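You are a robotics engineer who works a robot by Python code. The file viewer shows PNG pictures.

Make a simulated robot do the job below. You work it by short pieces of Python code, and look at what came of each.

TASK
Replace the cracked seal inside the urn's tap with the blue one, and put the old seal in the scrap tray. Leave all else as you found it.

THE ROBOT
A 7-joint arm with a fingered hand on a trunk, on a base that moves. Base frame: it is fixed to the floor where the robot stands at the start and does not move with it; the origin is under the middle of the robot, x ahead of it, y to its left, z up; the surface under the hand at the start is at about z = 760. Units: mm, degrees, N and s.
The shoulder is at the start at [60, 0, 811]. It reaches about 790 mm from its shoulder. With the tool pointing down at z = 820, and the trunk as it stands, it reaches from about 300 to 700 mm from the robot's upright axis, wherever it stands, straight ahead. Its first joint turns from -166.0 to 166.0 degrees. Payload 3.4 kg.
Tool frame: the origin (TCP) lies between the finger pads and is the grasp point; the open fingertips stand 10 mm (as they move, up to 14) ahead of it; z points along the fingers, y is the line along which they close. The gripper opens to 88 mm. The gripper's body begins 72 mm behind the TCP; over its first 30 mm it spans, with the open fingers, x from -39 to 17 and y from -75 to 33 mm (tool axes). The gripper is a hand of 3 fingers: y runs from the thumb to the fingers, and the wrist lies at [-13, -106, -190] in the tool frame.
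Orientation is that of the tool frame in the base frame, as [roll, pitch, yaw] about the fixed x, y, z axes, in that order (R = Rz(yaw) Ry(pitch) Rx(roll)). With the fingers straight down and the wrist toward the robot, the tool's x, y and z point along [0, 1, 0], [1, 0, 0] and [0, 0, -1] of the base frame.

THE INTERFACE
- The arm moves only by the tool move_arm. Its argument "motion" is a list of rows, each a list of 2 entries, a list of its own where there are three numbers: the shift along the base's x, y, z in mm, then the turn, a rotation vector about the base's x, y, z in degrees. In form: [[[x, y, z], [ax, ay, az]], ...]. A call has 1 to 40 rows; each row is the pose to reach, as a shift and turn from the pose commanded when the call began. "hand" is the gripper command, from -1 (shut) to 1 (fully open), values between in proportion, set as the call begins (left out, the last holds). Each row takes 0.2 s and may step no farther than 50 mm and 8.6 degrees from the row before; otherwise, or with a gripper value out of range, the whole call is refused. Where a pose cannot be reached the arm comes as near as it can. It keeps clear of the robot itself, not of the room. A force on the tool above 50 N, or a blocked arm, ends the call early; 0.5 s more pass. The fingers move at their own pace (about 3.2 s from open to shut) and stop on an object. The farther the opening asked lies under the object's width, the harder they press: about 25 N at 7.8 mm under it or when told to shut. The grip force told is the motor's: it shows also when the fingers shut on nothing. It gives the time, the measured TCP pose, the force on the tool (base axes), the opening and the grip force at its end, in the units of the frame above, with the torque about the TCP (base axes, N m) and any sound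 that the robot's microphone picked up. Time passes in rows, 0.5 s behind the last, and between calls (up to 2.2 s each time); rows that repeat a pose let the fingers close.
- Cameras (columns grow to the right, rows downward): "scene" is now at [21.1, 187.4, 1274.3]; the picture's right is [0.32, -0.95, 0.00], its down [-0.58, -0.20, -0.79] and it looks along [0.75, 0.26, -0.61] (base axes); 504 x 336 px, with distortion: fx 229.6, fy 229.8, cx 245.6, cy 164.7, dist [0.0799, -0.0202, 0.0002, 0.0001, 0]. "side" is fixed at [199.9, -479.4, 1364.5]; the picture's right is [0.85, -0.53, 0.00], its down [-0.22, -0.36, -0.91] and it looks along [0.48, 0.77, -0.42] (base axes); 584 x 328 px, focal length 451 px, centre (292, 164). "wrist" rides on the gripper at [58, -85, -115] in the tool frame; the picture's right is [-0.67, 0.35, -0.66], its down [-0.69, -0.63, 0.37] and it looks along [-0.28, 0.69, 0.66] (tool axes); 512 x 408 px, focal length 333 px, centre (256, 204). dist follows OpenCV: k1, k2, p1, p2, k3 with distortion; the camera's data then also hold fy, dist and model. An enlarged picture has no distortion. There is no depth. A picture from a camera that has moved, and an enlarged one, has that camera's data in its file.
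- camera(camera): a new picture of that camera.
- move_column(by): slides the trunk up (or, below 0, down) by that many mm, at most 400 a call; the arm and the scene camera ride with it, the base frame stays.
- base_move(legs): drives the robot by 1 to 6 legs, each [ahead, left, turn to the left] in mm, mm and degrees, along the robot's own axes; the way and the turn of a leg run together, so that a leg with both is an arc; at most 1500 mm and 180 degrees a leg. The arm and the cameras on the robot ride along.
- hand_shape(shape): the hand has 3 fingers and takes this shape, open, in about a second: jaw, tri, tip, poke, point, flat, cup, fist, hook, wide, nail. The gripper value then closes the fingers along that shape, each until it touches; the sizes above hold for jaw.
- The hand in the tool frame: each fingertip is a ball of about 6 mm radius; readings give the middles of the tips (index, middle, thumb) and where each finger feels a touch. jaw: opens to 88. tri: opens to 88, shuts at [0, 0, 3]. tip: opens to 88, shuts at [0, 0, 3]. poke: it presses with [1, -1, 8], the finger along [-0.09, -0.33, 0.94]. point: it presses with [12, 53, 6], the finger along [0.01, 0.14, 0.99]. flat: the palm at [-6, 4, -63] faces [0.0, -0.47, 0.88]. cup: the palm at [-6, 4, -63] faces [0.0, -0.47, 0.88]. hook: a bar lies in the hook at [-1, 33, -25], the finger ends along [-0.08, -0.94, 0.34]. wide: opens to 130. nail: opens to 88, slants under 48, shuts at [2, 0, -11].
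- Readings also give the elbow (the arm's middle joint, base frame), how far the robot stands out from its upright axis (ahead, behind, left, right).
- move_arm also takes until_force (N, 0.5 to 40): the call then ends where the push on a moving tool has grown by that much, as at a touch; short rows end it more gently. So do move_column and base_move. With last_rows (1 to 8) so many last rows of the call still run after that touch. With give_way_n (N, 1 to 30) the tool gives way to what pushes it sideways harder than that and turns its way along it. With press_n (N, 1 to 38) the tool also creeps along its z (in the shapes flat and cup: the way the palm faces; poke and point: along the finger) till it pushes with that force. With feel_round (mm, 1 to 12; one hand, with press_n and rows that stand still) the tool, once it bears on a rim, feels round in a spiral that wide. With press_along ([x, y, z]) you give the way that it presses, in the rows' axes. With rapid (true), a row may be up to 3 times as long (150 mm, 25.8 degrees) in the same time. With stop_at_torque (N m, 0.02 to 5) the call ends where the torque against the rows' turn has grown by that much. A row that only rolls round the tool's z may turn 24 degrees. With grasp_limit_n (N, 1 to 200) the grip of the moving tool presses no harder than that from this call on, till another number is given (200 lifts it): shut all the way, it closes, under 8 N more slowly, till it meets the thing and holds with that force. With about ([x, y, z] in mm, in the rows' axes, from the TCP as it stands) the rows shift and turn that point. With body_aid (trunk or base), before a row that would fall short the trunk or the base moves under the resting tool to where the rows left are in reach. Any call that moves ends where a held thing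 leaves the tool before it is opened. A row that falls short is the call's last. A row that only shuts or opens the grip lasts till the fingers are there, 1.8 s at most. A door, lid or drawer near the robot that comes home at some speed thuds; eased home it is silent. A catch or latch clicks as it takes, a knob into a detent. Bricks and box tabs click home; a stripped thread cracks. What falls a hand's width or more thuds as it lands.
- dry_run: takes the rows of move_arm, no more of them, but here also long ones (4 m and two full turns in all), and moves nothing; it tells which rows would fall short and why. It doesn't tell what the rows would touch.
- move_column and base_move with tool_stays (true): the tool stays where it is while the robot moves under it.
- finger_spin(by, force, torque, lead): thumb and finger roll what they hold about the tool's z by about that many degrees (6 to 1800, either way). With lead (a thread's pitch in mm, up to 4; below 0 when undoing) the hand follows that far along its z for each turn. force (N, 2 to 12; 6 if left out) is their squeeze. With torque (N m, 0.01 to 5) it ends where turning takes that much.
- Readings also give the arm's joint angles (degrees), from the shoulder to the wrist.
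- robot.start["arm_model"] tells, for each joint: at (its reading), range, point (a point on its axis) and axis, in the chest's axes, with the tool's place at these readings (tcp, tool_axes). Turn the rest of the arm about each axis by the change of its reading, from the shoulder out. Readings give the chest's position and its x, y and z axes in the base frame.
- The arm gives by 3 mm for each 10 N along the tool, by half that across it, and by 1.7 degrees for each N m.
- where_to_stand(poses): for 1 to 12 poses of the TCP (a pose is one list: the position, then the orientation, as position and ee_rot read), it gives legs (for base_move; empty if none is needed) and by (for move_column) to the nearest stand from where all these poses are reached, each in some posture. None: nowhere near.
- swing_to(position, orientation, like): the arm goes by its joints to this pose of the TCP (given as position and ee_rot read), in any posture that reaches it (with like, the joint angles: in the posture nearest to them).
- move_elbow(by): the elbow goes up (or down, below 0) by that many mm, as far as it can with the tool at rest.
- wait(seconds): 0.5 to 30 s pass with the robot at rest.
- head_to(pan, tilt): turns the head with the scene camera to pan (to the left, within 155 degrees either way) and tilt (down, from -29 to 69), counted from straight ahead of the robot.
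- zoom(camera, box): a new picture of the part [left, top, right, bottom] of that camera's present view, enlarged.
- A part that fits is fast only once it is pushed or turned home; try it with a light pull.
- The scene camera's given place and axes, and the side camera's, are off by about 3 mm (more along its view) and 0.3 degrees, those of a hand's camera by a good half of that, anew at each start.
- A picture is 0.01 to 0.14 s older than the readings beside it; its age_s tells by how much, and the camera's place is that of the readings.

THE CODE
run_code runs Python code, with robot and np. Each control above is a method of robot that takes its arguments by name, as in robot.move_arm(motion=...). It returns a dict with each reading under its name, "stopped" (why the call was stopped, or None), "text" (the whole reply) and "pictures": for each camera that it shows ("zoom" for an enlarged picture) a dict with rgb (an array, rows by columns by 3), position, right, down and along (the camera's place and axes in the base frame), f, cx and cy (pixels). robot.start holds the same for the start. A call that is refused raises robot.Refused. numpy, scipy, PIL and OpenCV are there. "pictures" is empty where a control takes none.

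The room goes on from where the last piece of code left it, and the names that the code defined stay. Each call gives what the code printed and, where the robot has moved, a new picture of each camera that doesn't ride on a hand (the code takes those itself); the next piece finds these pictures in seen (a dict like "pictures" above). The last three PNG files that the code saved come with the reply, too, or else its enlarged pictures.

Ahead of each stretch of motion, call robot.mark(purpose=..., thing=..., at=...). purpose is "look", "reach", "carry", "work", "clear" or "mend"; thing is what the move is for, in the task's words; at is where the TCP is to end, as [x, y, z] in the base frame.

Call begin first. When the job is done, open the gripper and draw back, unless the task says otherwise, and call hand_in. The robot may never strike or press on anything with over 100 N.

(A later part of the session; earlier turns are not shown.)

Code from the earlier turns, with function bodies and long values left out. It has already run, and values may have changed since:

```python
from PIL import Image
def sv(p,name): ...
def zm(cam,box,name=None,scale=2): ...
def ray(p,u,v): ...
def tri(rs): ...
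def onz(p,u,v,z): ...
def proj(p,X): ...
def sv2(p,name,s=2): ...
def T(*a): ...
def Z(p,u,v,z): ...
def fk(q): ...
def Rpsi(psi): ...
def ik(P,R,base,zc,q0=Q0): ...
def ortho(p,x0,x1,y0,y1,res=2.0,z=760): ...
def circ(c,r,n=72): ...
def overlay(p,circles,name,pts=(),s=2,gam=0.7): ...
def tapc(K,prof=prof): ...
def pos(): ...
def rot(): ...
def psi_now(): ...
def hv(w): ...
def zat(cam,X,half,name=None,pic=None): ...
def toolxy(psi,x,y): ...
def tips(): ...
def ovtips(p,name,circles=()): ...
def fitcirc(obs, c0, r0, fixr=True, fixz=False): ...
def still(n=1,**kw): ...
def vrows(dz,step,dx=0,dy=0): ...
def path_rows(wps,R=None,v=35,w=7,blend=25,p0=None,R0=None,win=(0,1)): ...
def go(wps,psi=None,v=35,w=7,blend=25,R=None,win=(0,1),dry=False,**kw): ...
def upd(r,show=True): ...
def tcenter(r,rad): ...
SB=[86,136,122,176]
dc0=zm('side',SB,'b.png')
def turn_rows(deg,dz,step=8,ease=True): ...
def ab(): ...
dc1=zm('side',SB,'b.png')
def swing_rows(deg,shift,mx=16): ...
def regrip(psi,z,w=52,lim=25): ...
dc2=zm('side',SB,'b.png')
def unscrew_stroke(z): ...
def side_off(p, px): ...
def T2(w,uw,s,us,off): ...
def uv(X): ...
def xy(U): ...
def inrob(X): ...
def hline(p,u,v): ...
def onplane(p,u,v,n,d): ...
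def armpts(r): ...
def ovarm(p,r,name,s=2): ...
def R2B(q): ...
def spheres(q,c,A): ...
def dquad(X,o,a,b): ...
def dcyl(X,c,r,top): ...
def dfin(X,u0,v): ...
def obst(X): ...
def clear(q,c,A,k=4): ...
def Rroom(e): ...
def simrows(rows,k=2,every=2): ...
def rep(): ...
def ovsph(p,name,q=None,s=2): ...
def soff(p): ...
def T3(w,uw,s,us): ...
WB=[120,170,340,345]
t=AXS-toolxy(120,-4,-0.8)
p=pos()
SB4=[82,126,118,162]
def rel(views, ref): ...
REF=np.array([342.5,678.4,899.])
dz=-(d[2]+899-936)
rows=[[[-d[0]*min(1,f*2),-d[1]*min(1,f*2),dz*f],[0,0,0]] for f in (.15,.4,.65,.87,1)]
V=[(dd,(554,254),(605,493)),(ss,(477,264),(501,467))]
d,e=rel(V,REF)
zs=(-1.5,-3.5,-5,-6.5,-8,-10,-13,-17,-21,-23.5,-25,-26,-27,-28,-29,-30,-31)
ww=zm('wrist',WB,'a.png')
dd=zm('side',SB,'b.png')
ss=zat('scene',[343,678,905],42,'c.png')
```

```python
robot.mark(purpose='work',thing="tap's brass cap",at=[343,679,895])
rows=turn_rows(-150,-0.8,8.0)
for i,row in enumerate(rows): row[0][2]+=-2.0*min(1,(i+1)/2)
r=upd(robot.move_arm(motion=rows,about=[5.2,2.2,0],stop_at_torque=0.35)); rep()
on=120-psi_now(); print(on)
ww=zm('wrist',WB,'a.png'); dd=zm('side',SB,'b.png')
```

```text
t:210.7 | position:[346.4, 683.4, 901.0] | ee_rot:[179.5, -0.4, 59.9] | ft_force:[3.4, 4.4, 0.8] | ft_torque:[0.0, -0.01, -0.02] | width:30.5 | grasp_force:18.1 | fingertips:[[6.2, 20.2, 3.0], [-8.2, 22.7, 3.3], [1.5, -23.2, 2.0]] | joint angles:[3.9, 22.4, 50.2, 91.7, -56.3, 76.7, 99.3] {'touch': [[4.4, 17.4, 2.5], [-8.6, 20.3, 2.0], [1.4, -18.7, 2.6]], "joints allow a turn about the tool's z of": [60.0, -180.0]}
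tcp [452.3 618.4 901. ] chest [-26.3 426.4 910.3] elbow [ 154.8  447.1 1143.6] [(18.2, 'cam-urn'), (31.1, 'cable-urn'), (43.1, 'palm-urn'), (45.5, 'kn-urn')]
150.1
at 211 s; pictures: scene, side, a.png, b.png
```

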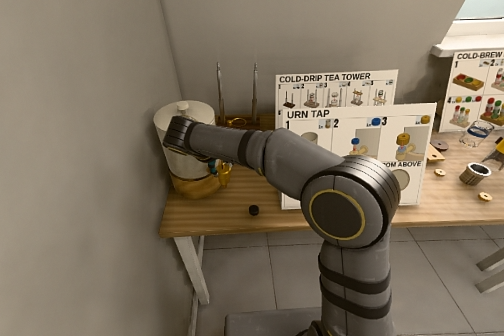

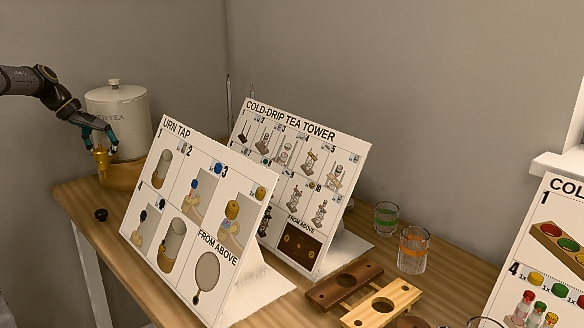

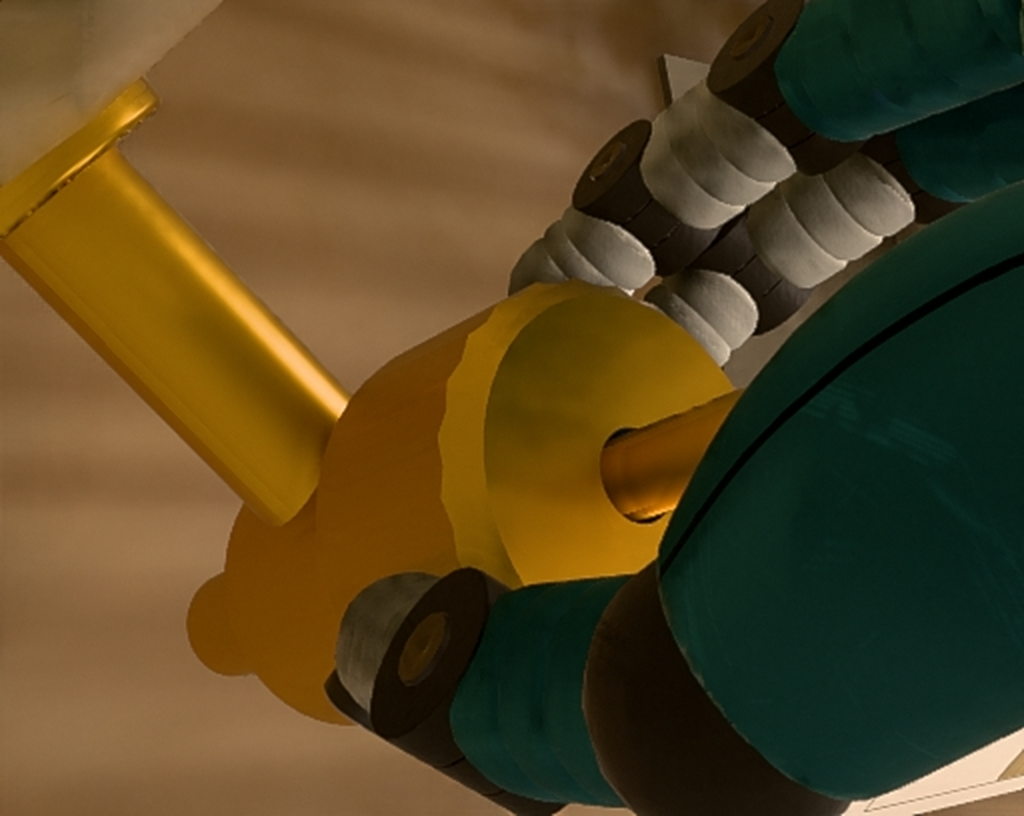

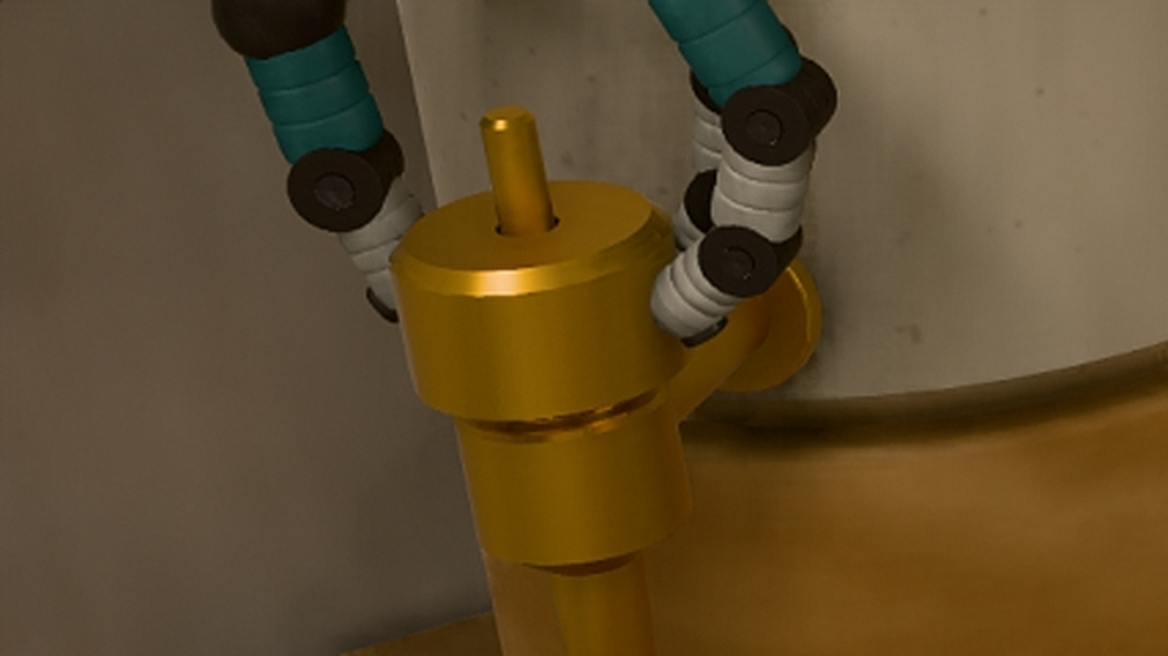

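```python
OFF=(-1.4,-0.5)
def screw_stroke(shift,lim=18,deg=150,tq=0.3,step=8.4):
    upd(robot.move_arm(motion=[[[0,0,0],[0,0,0]]],hand=hv(50)),False)
    upd(robot.move_arm(motion=swing_rows(150,shift)),False)
    still(1,hand=-1,grasp_limit_n=lim)
    return upd(robot.move_arm(motion=turn_rows(-deg,-0.8*deg/150,step),about=toolxy(120,*OFF).tolist(),stop_at_torque=tq))
back=toolxy(-30,*OFF)-toolxy(120,*OFF); print(back)
r=screw_stroke(np.array([-4.2,-4.1,-1.0])); on+=150
ww=zm('wrist',WB,'a.png'); dd=zm('side',SB,'b.png')
```

```text
[-2.6 -1.2  0. ]
t:216.9 | position:[340.2, 676.8, 899.1] | ee_rot:[179.7, -0.3, -150.2] | ft_force:[-1.2, -0.2, 0.3] | ft_torque:[0.02, 0.03, 0.02] | width:33.7 | grasp_force:12.9 | fingertips:[[4.1, 21.6, 3.0], [-10.2, 23.1, 4.0], [0.4, -23.6, 1.8]] | joint angles:[31.5, 56.1, 81.4, 71.9, -19.8, 81.3, -72.8] {'mean force': [-0.24, -0.06, 0.31], 'touch': [[3.9, 18.2, 2.8], [-9.1, 18.1, 3.8], [0.4, -20.6, 1.8]], "joints allow a turn about the tool's z of": [210.0, -40.0]}
t:221.3 | position:[345.0, 680.8, 896.3] | ee_rot:[179.4, -0.7, 60.0] | ft_force:[3.3, 5.7, 3.0] | ft_torque:[0.03, 0.01, 0.02] | width:31.7 | grasp_force:17.5 | fingertips:[[5.8, 20.6, 3.1], [-9.9, 21.2, 2.9], [0.4, -23.6, 1.8]] | joint angles:[3.4, 20.9, 48.7, 93.4, -55.4, 75.0, 99.8] {'touch': [[4.9, 18.4, 3.4], [-8.7, 19.0, 2.9], [0.3, -20.0, 2.7]], "joints allow a turn about the tool's z of": [60.0, -190.0]}
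at 221 s; pictures: scene, side, a.png, b.png
```

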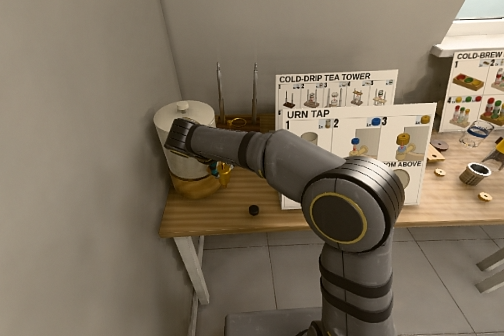

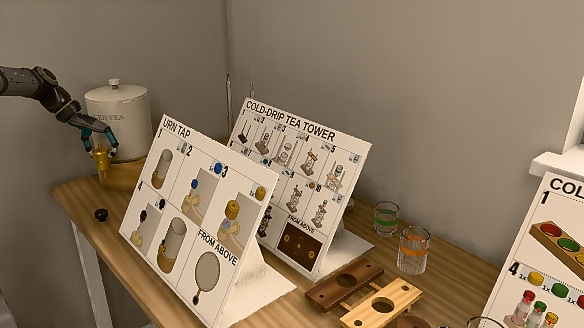

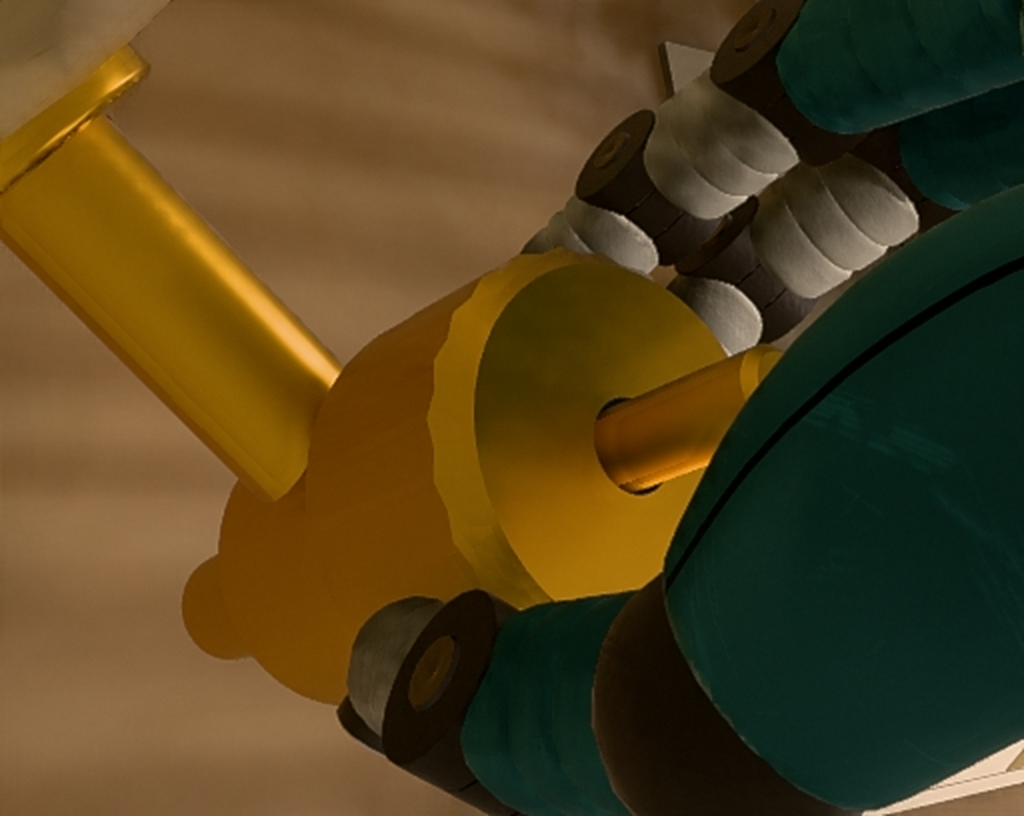

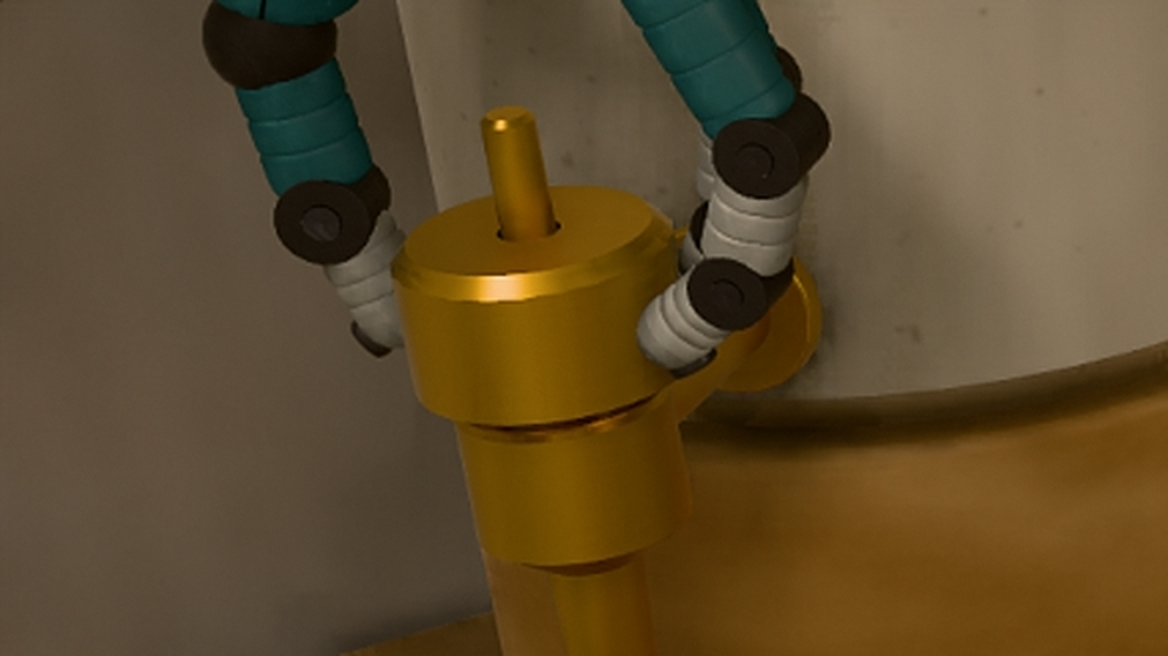

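```python
DR=np.array([0.8,1.4,0.7])
def screw_stroke(shift,lim=18,deg=150,tq=0.3,step=8.4):
    upd(robot.move_arm(motion=[[[0,0,0],[0,0,0]]],hand=hv(50)),False)
    upd(robot.move_arm(motion=swing_rows(150,shift)),False)
    upd(robot.move_arm(motion=[[[0,0,0],[0,0,0]]],hand=-1,grasp_limit_n=lim),False)
    rows=turn_rows(-deg,-0.8*deg/150,step)
    for row in rows: row[0]=(np.array(row[0])+DR*(-row[1][2]/150)).tolist()
    return upd(robot.move_arm(motion=rows,about=toolxy(120,*OFF).tolist(),stop_at_torque=tq))
for i in range(4):
    sh=back+([0,0,0.3] if i==0 else -DR+[0,0,0.2])
    r=screw_stroke(sh); on+=120-psi_now()
    if r['stopped'] or np.linalg.norm(r['ft_force'])>10: break
print(on)
ww=zm('wrist',WB,'a.png'); dd=zm('side',SB,'b.png')
```

```text
t:232.2 | position:[344.3, 680.3, 897.2] | ee_rot:[179.7, -0.3, 59.8] | ft_force:[0.2, 0.2, -0.4] | ft_torque:[0.01, 0.0, 0.01] | width:31.2 | grasp_force:17.8 | fingertips:[[4.7, 21.7, 2.4], [-9.9, 22.7, 2.9], [0.4, -24.6, 2.0]] | joint angles:[0.7, 20.4, 45.3, 92.7, -53.7, 74.9, 98.5] {'touch': [[4.0, 18.7, 2.7], [-8.9, 18.4, 3.0], [-0.1, -20.2, 1.8]], "joints allow a turn about the tool's z of": [60.0, -190.0]}
t:242.2 | position:[343.4, 680.9, 896.4] | ee_rot:[179.5, -0.4, 59.8] | ft_force:[2.9, 2.7, -0.4] | ft_torque:[0.01, 0.02, 0.06] | width:31.0 | grasp_force:17.8 | fingertips:[[5.3, 22.4, 4.8], [-9.0, 22.8, 4.3], [-0.4, -24.0, 2.4]] | joint angles:[2.1, 20.7, 47.1, 93.1, -54.7, 75.0, 99.3] {'touch': [[4.8, 18.8, 4.2], [-9.0, 18.9, 3.7], [0.1, -19.4, 3.3]], "joints allow a turn about the tool's z of": [60.0, -190.0]}
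t:252.3 | position:[345.4, 678.9, 895.8] | ee_rot:[179.8, -0.2, 60.0] | ft_force:[-0.9, -0.2, -0.1] | ft_torque:[0.01, 0.04, -0.02] | width:32.3 | grasp_force:12.9 | fingertips:[[4.9, 22.3, 3.1], [-8.6, 22.3, 4.3], [0.2, -24.8, 2.5]] | joint angles:[1.6, 21.0, 46.5, 92.8, -54.5, 75.0, 98.9] {'touch': [[3.2, 18.5, 3.4], [-8.4, 19.0, 4.0], [-0.1, -20.9, 3.0]], "joints allow a turn about the tool's z of": [60.0, -190.0]}
t:262.5 | position:[345.0, 680.7, 894.4] | ee_rot:[179.6, -0.3, 60.0] | ft_force:[1.5, -1.6, 0.1] | ft_torque:[0.01, -0.02, 0.04] | width:30.1 | grasp_force:17.8 | fingertips:[[5.1, 21.4, 3.4], [-9.3, 21.6, 4.0], [-1.3, -25.4, 3.3]] | joint angles:[-1.3, 20.0, 42.6, 93.1, -53.2, 73.7, 98.5] {'touch': [[3.8, 18.1, 2.7], [-8.5, 18.2, 3.8], [-2.7, -22.8, 3.3]], "joints allow a turn about the tool's z of": [60.0, -190.0]}
900.5
at 262 s; pictures: scene, side, a.png, b.png
```

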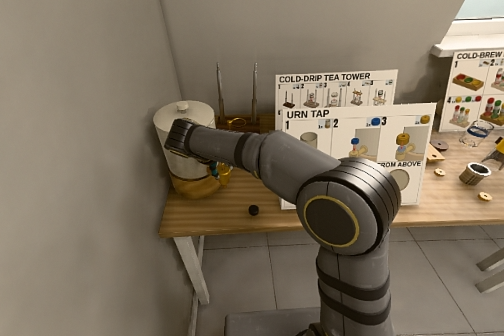

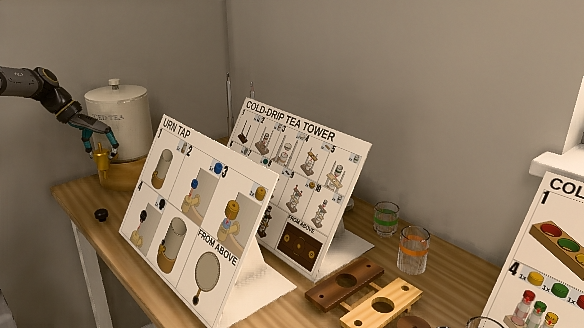

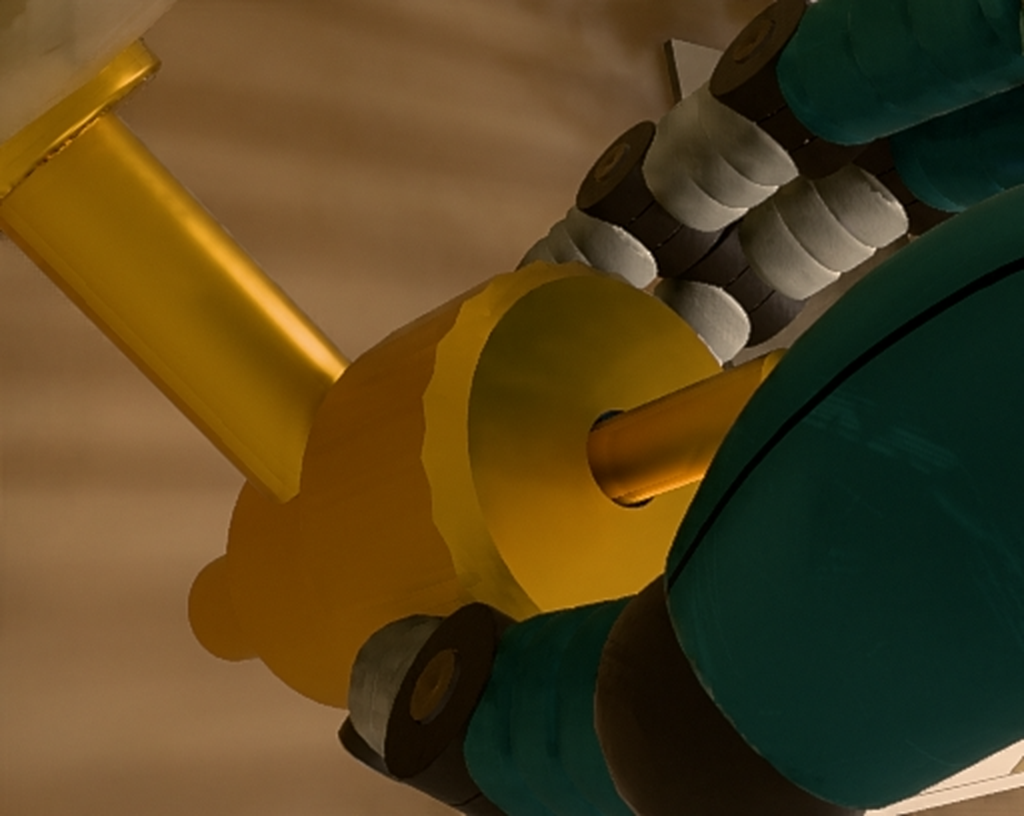

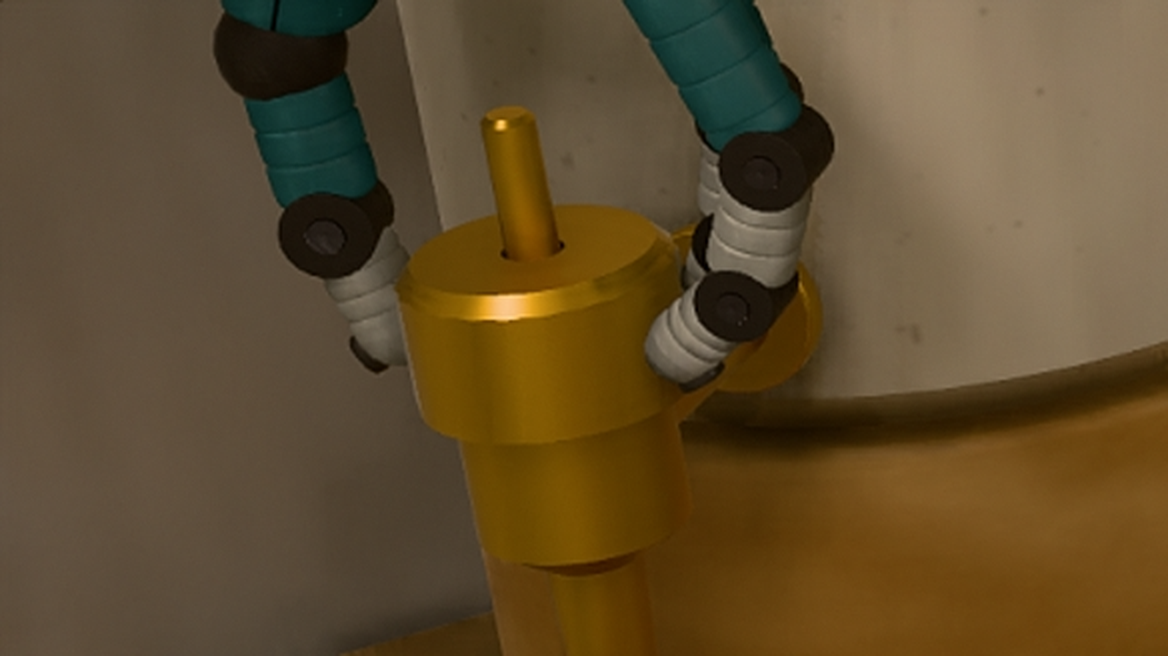

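```python
r=screw_stroke(back-DR+[0,0,0.5],lim=25,tq=0.3); on+=120-psi_now(); print(on)
ww=zm('wrist',WB,'a.png'); dd=zm('side',SB,'b.png')
```

```text
t:272.4 | position:[343.8, 680.2, 894.9] | ee_rot:[179.6, -0.3, 59.9] | ft_force:[-0.7, 1.1, -0.1] | ft_torque:[-0.02, -0.04, 0.02] | width:28.1 | grasp_force:25.2 | fingertips:[[5.9, 21.4, 2.8], [-10.6, 22.4, 2.9], [-1.5, -23.8, 1.9]] | joint angles:[-2.2, 19.8, 41.6, 92.9, -52.7, 73.7, 98.3] {'touch': [[4.9, 18.3, 3.3], [-9.0, 18.9, 2.8], [-0.9, -20.1, 1.5]], "joints allow a turn about the tool's z of": [60.0, -190.0]}
1050.6
at 272 s; pictures: scene, side, a.png, b.png
```

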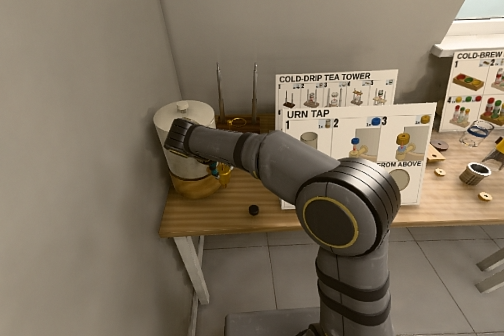

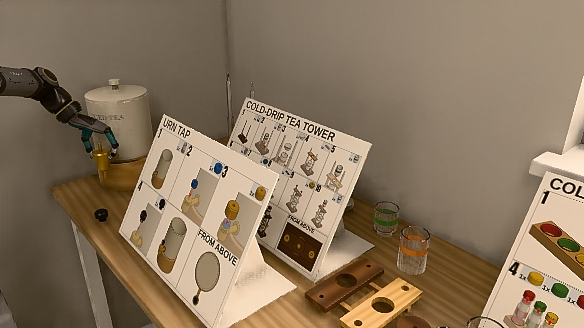

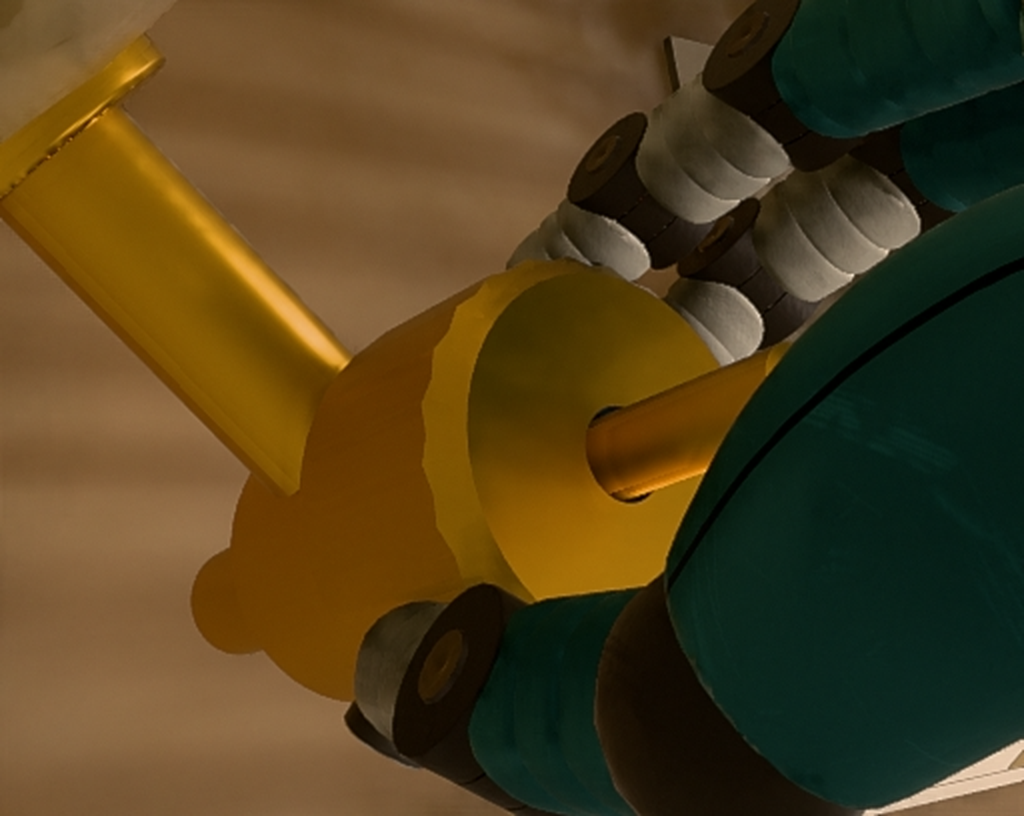

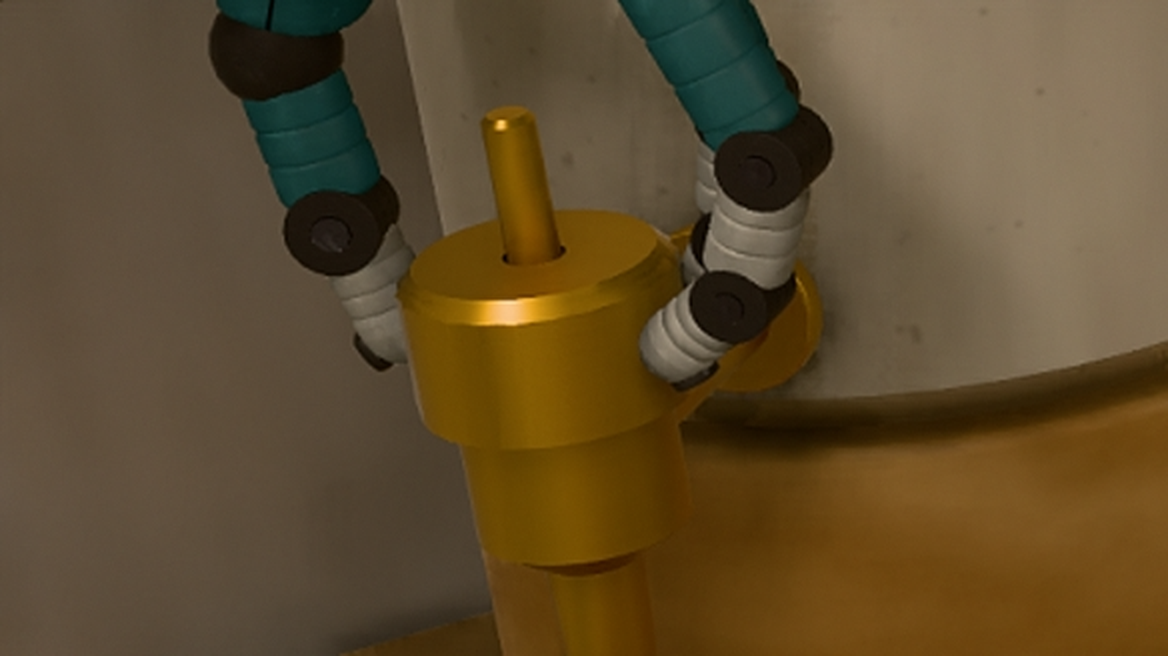

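```python
upd(robot.move_arm(motion=[[[0,0,0],[0,0,0]]],hand=hv(50)),False)
sh=toolxy(-30,*OFF)-toolxy(60,*OFF)-DR*0.6
upd(robot.move_arm(motion=swing_rows(90,sh)),False)
still(1,hand=-1,grasp_limit_n=25)
wpre=zm('wrist',WB,'c.png')
r=upd(robot.move_arm(motion=turn_rows(-80,-0.2,2.5),about=toolxy(60,*OFF).tolist(),stop_at_torque=0.25))
print(60-psi_now())
ww=zm('wrist',WB,'a.png'); dd=zm('side',SB,'b.png')
```

```text
t:277.5 | position:[340.7, 679.6, 894.3] | ee_rot:[179.5, -0.2, 149.9] | ft_force:[-1.5, 0.5, -0.3] | ft_torque:[0.02, 0.05, 0.04] | width:29.6 | grasp_force:25.3 | fingertips:[[6.2, 20.3, 3.5], [-9.9, 22.0, 3.6], [0.0, -24.4, 1.7]] | joint angles:[46.0, 17.2, 69.3, 103.7, 4.9, 37.5, -35.2] {'mean force': [0.02, 0.36, 0.29], 'touch': [[4.9, 18.7, 3.0], [-9.1, 18.7, 2.9], [0.3, -20.5, 2.0]], "joints allow a turn about the tool's z of": [150.0, -100.0]}
t:285.0 | position:[343.6, 680.7, 893.8] | ee_rot:[179.5, -0.1, 75.1] | ft_force:[0.5, 0.6, 1.2] | ft_torque:[-0.03, 0.01, 0.27] | width:28.5 | grasp_force:24.9 | fingertips:[[6.2, 20.3, 3.5], [-8.0, 21.6, 4.0], [-0.2, -23.9, 1.2]] | joint angles:[5.8, 14.3, 45.8, 99.9, -50.8, 60.9, 84.9] {'stopped': 'stopped in row 32: the torque grew by the amount asked; the commanded pose is now the measured one', 'touch': [[5.1, 17.7, 2.7], [-6.5, 18.4, 3.4], [-0.7, -21.4, 1.7]], "joints allow a turn about the tool's z of": [70.0, -170.0]}
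74.9
at 285 s; pictures: scene, side, c.png, a.png, b.png
```

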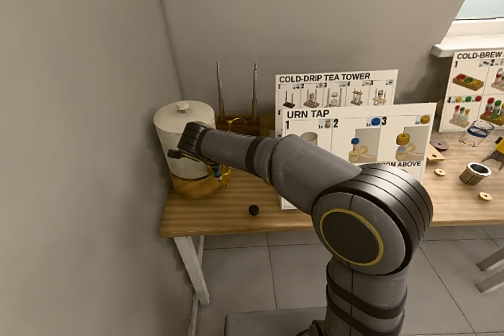

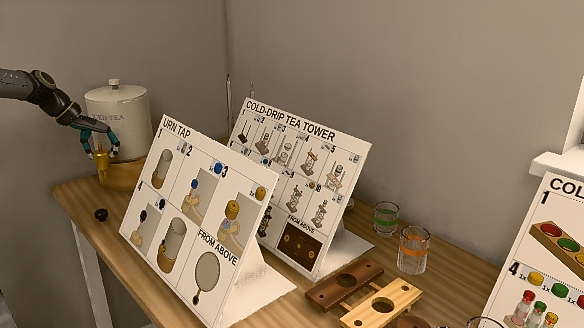

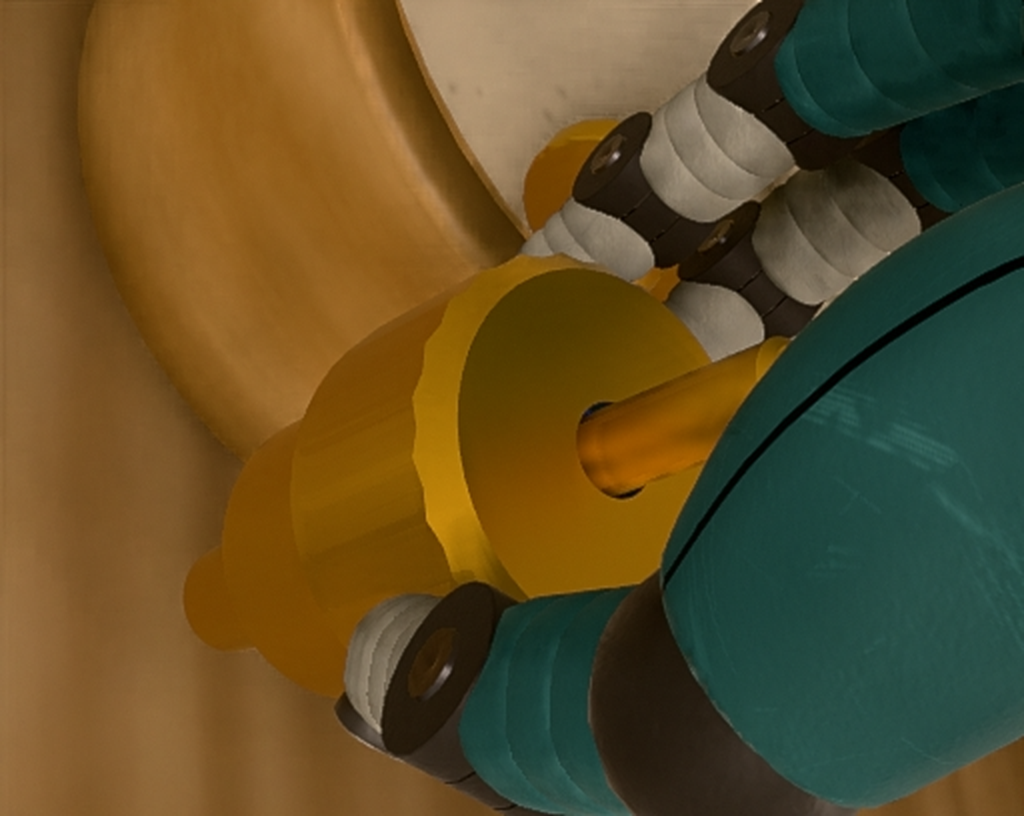

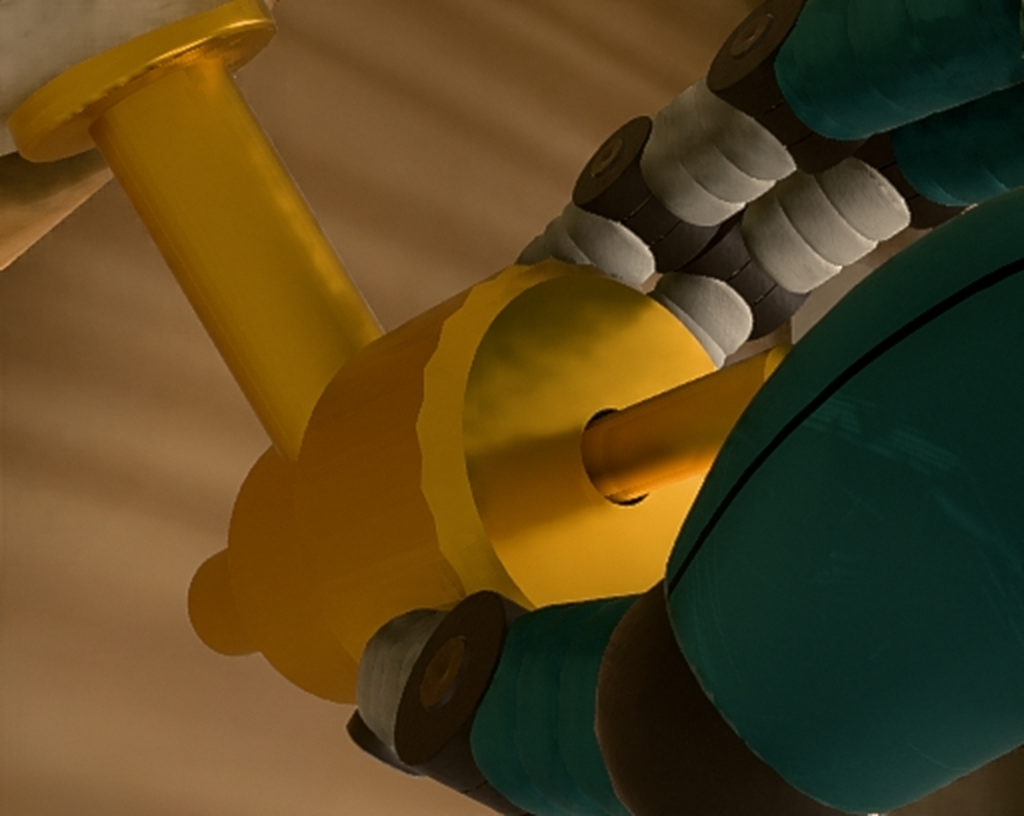

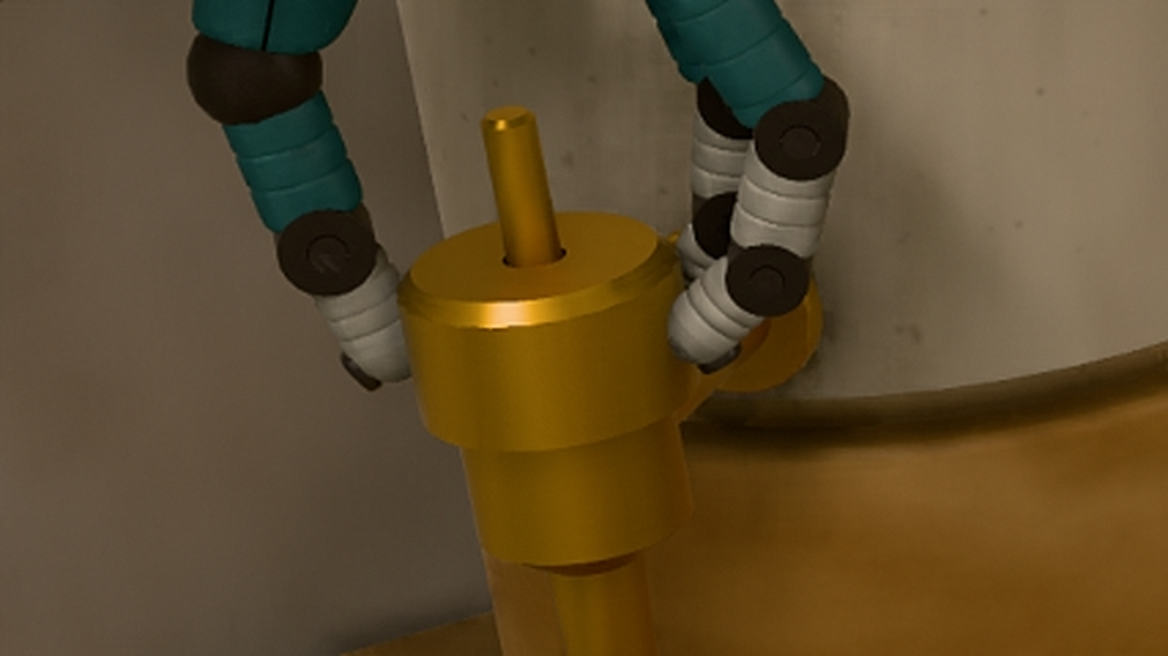

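```python
def edge(p,u0,u1,v0,v1):
    g=p['rgb'][v0:v1,u0:u1].astype(float).sum(2).mean(1); d=np.abs(np.diff(g)); d=np.maximum(d-d.max()*0.3,0)
    return v0+(d*np.arange(len(d))).sum()/d.sum()
for n,p in dict(start=dc0,after150=dc1,after300=dc2,now=dd).items():
    print(n,round(edge(p,252,262,218,232),2),round(edge(p,285,292,96,110),2),round(edge(p,251,257,48,57),2))
Image.fromarray(np.hstack([dc0['rgb'][40:300,180:380],dd['rgb'][40:300,180:380]])).resize((1200,780),Image.LANCZOS).save('a.png')
```

```text
start 224.39 104.23 52.29
after150 221.77 100.97 52.34
after300 219.15 98.98 52.36
now 224.53 104.64 52.87
at 285 s; pictures: a.png
```

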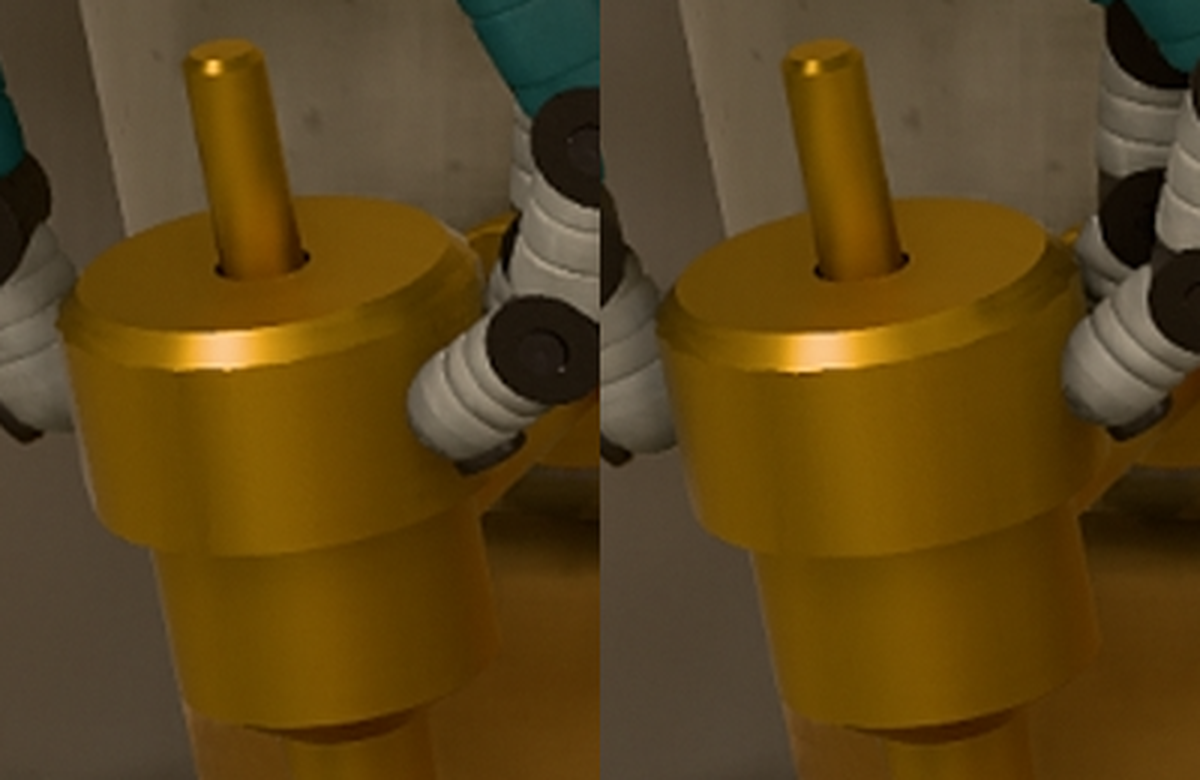

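```python
p0=psi_now()
r=upd(robot.move_arm(motion=[[[0,0,0],[0,0,-1.2*(i+1)]] for i in range(10)],about=toolxy(p0,*OFF).tolist(),stop_at_torque=0.12))
print(p0-psi_now())
ww2=zm('wrist',WB,'a.png'); dd=zm('side',SB,'b.png')
```

```text
t:286.9 | position:[343.8, 680.3, 893.8] | ee_rot:[179.4, 0.0, 71.6] | ft_force:[0.8, -0.4, 1.6] | ft_torque:[0.0, -0.02, 0.36] | width:28.3 | grasp_force:24.9 | fingertips:[[6.2, 20.3, 3.5], [-8.0, 21.6, 4.0], [0.0, -23.9, 1.0]] | joint angles:[4.0, 15.6, 45.0, 98.4, -51.8, 64.1, 88.4] {'stopped': 'stopped in row 5: the torque grew by the amount asked; the commanded pose is now the measured one', 'touch': [[5.3, 18.2, 2.4], [-6.6, 19.2, 3.1], [-0.1, -21.5, 2.6]], "joints allow a turn about the tool's z of": [70.0, -180.0]}
3.5
at 287 s; pictures: scene, side, a.png, b.png
```

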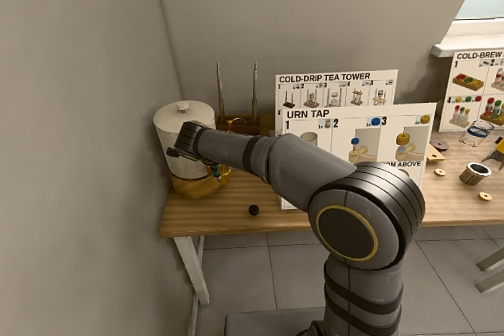

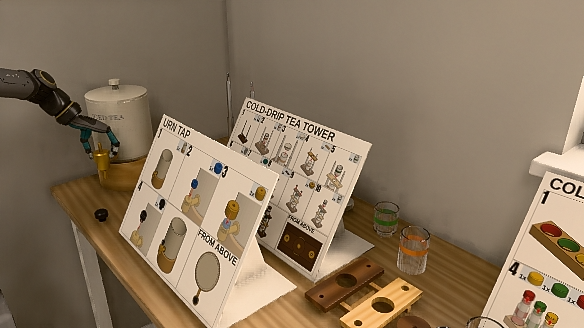

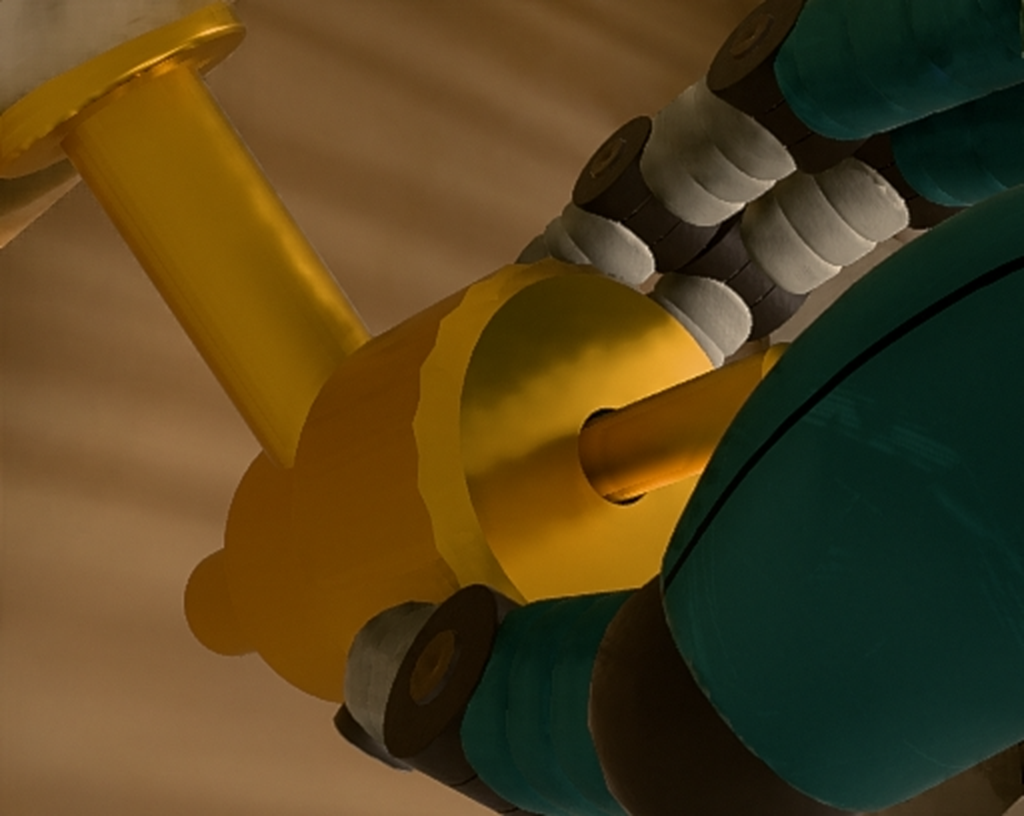

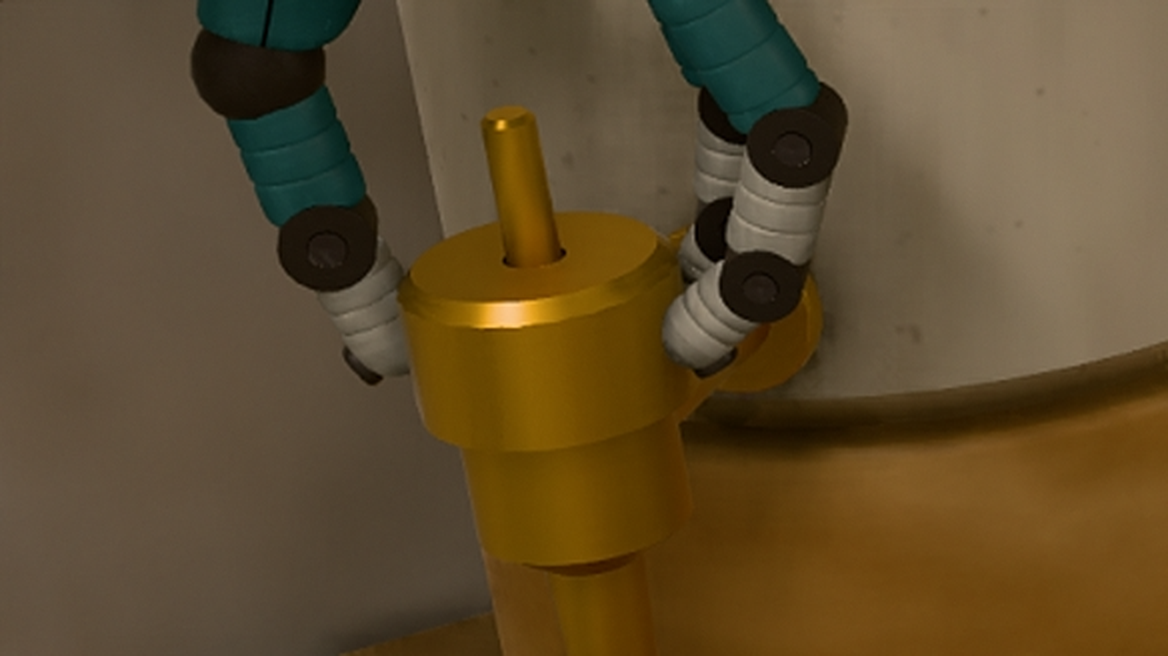

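```python
robot.mark(purpose='clear',thing="tap's brass cap",at=list(pos()))
still(1,hand=hv(50))
robot.mark(purpose='reach',thing="tap's knob",at=[305,588.3,777])
p=pos()
go([[p[0],p[1],955],[305,588.3,950],[305,588.3,803]],psi=28,blend=22,win=(0.12,0.6))
wk=zm('wrist',[100,140,360,350],'a.png'); dk=zat('side',[305,588,790],45,'b.png'); zm('side',SB,'c.png');
```

```text
t:288.2 | position:[344.0, 680.4, 894.0] | ee_rot:[179.4, -0.1, 71.0] | ft_force:[0.0, -0.5, -0.2] | ft_torque:[0.01, 0.01, 0.04] | width:50.3 | grasp_force:0.0 | fingertips:[[5.4, 30.9, 2.6], [-9.2, 31.3, 3.1], [-0.4, -33.1, 2.8]] | joint angles:[3.7, 15.8, 44.9, 98.3, -51.9, 64.6, 89.0] {'mean force': [0.59, 0.21, 0.69], "joints allow a turn about the tool's z of": [70.0, -180.0]}
t:291.9 | position:[304.0, 586.5, 801.8] | ee_rot:[180.0, 0.0, 118.1] | ft_force:[0.1, -0.7, 0.4] | ft_torque:[-0.01, -0.01, 0.02] | width:50.4 | grasp_force:0.1 | fingertips:[[5.4, 30.9, 2.6], [-9.2, 31.3, 3.1], [-0.2, -31.7, 2.9]] | joint angles:[0.4, -3.8, 11.6, 135.2, 22.8, 12.5, -27.4] {"joints allow a turn about the tool's z of": [0.0, 0.0]}
at 292 s; pictures: scene, side, a.png, b.png, c.png
```

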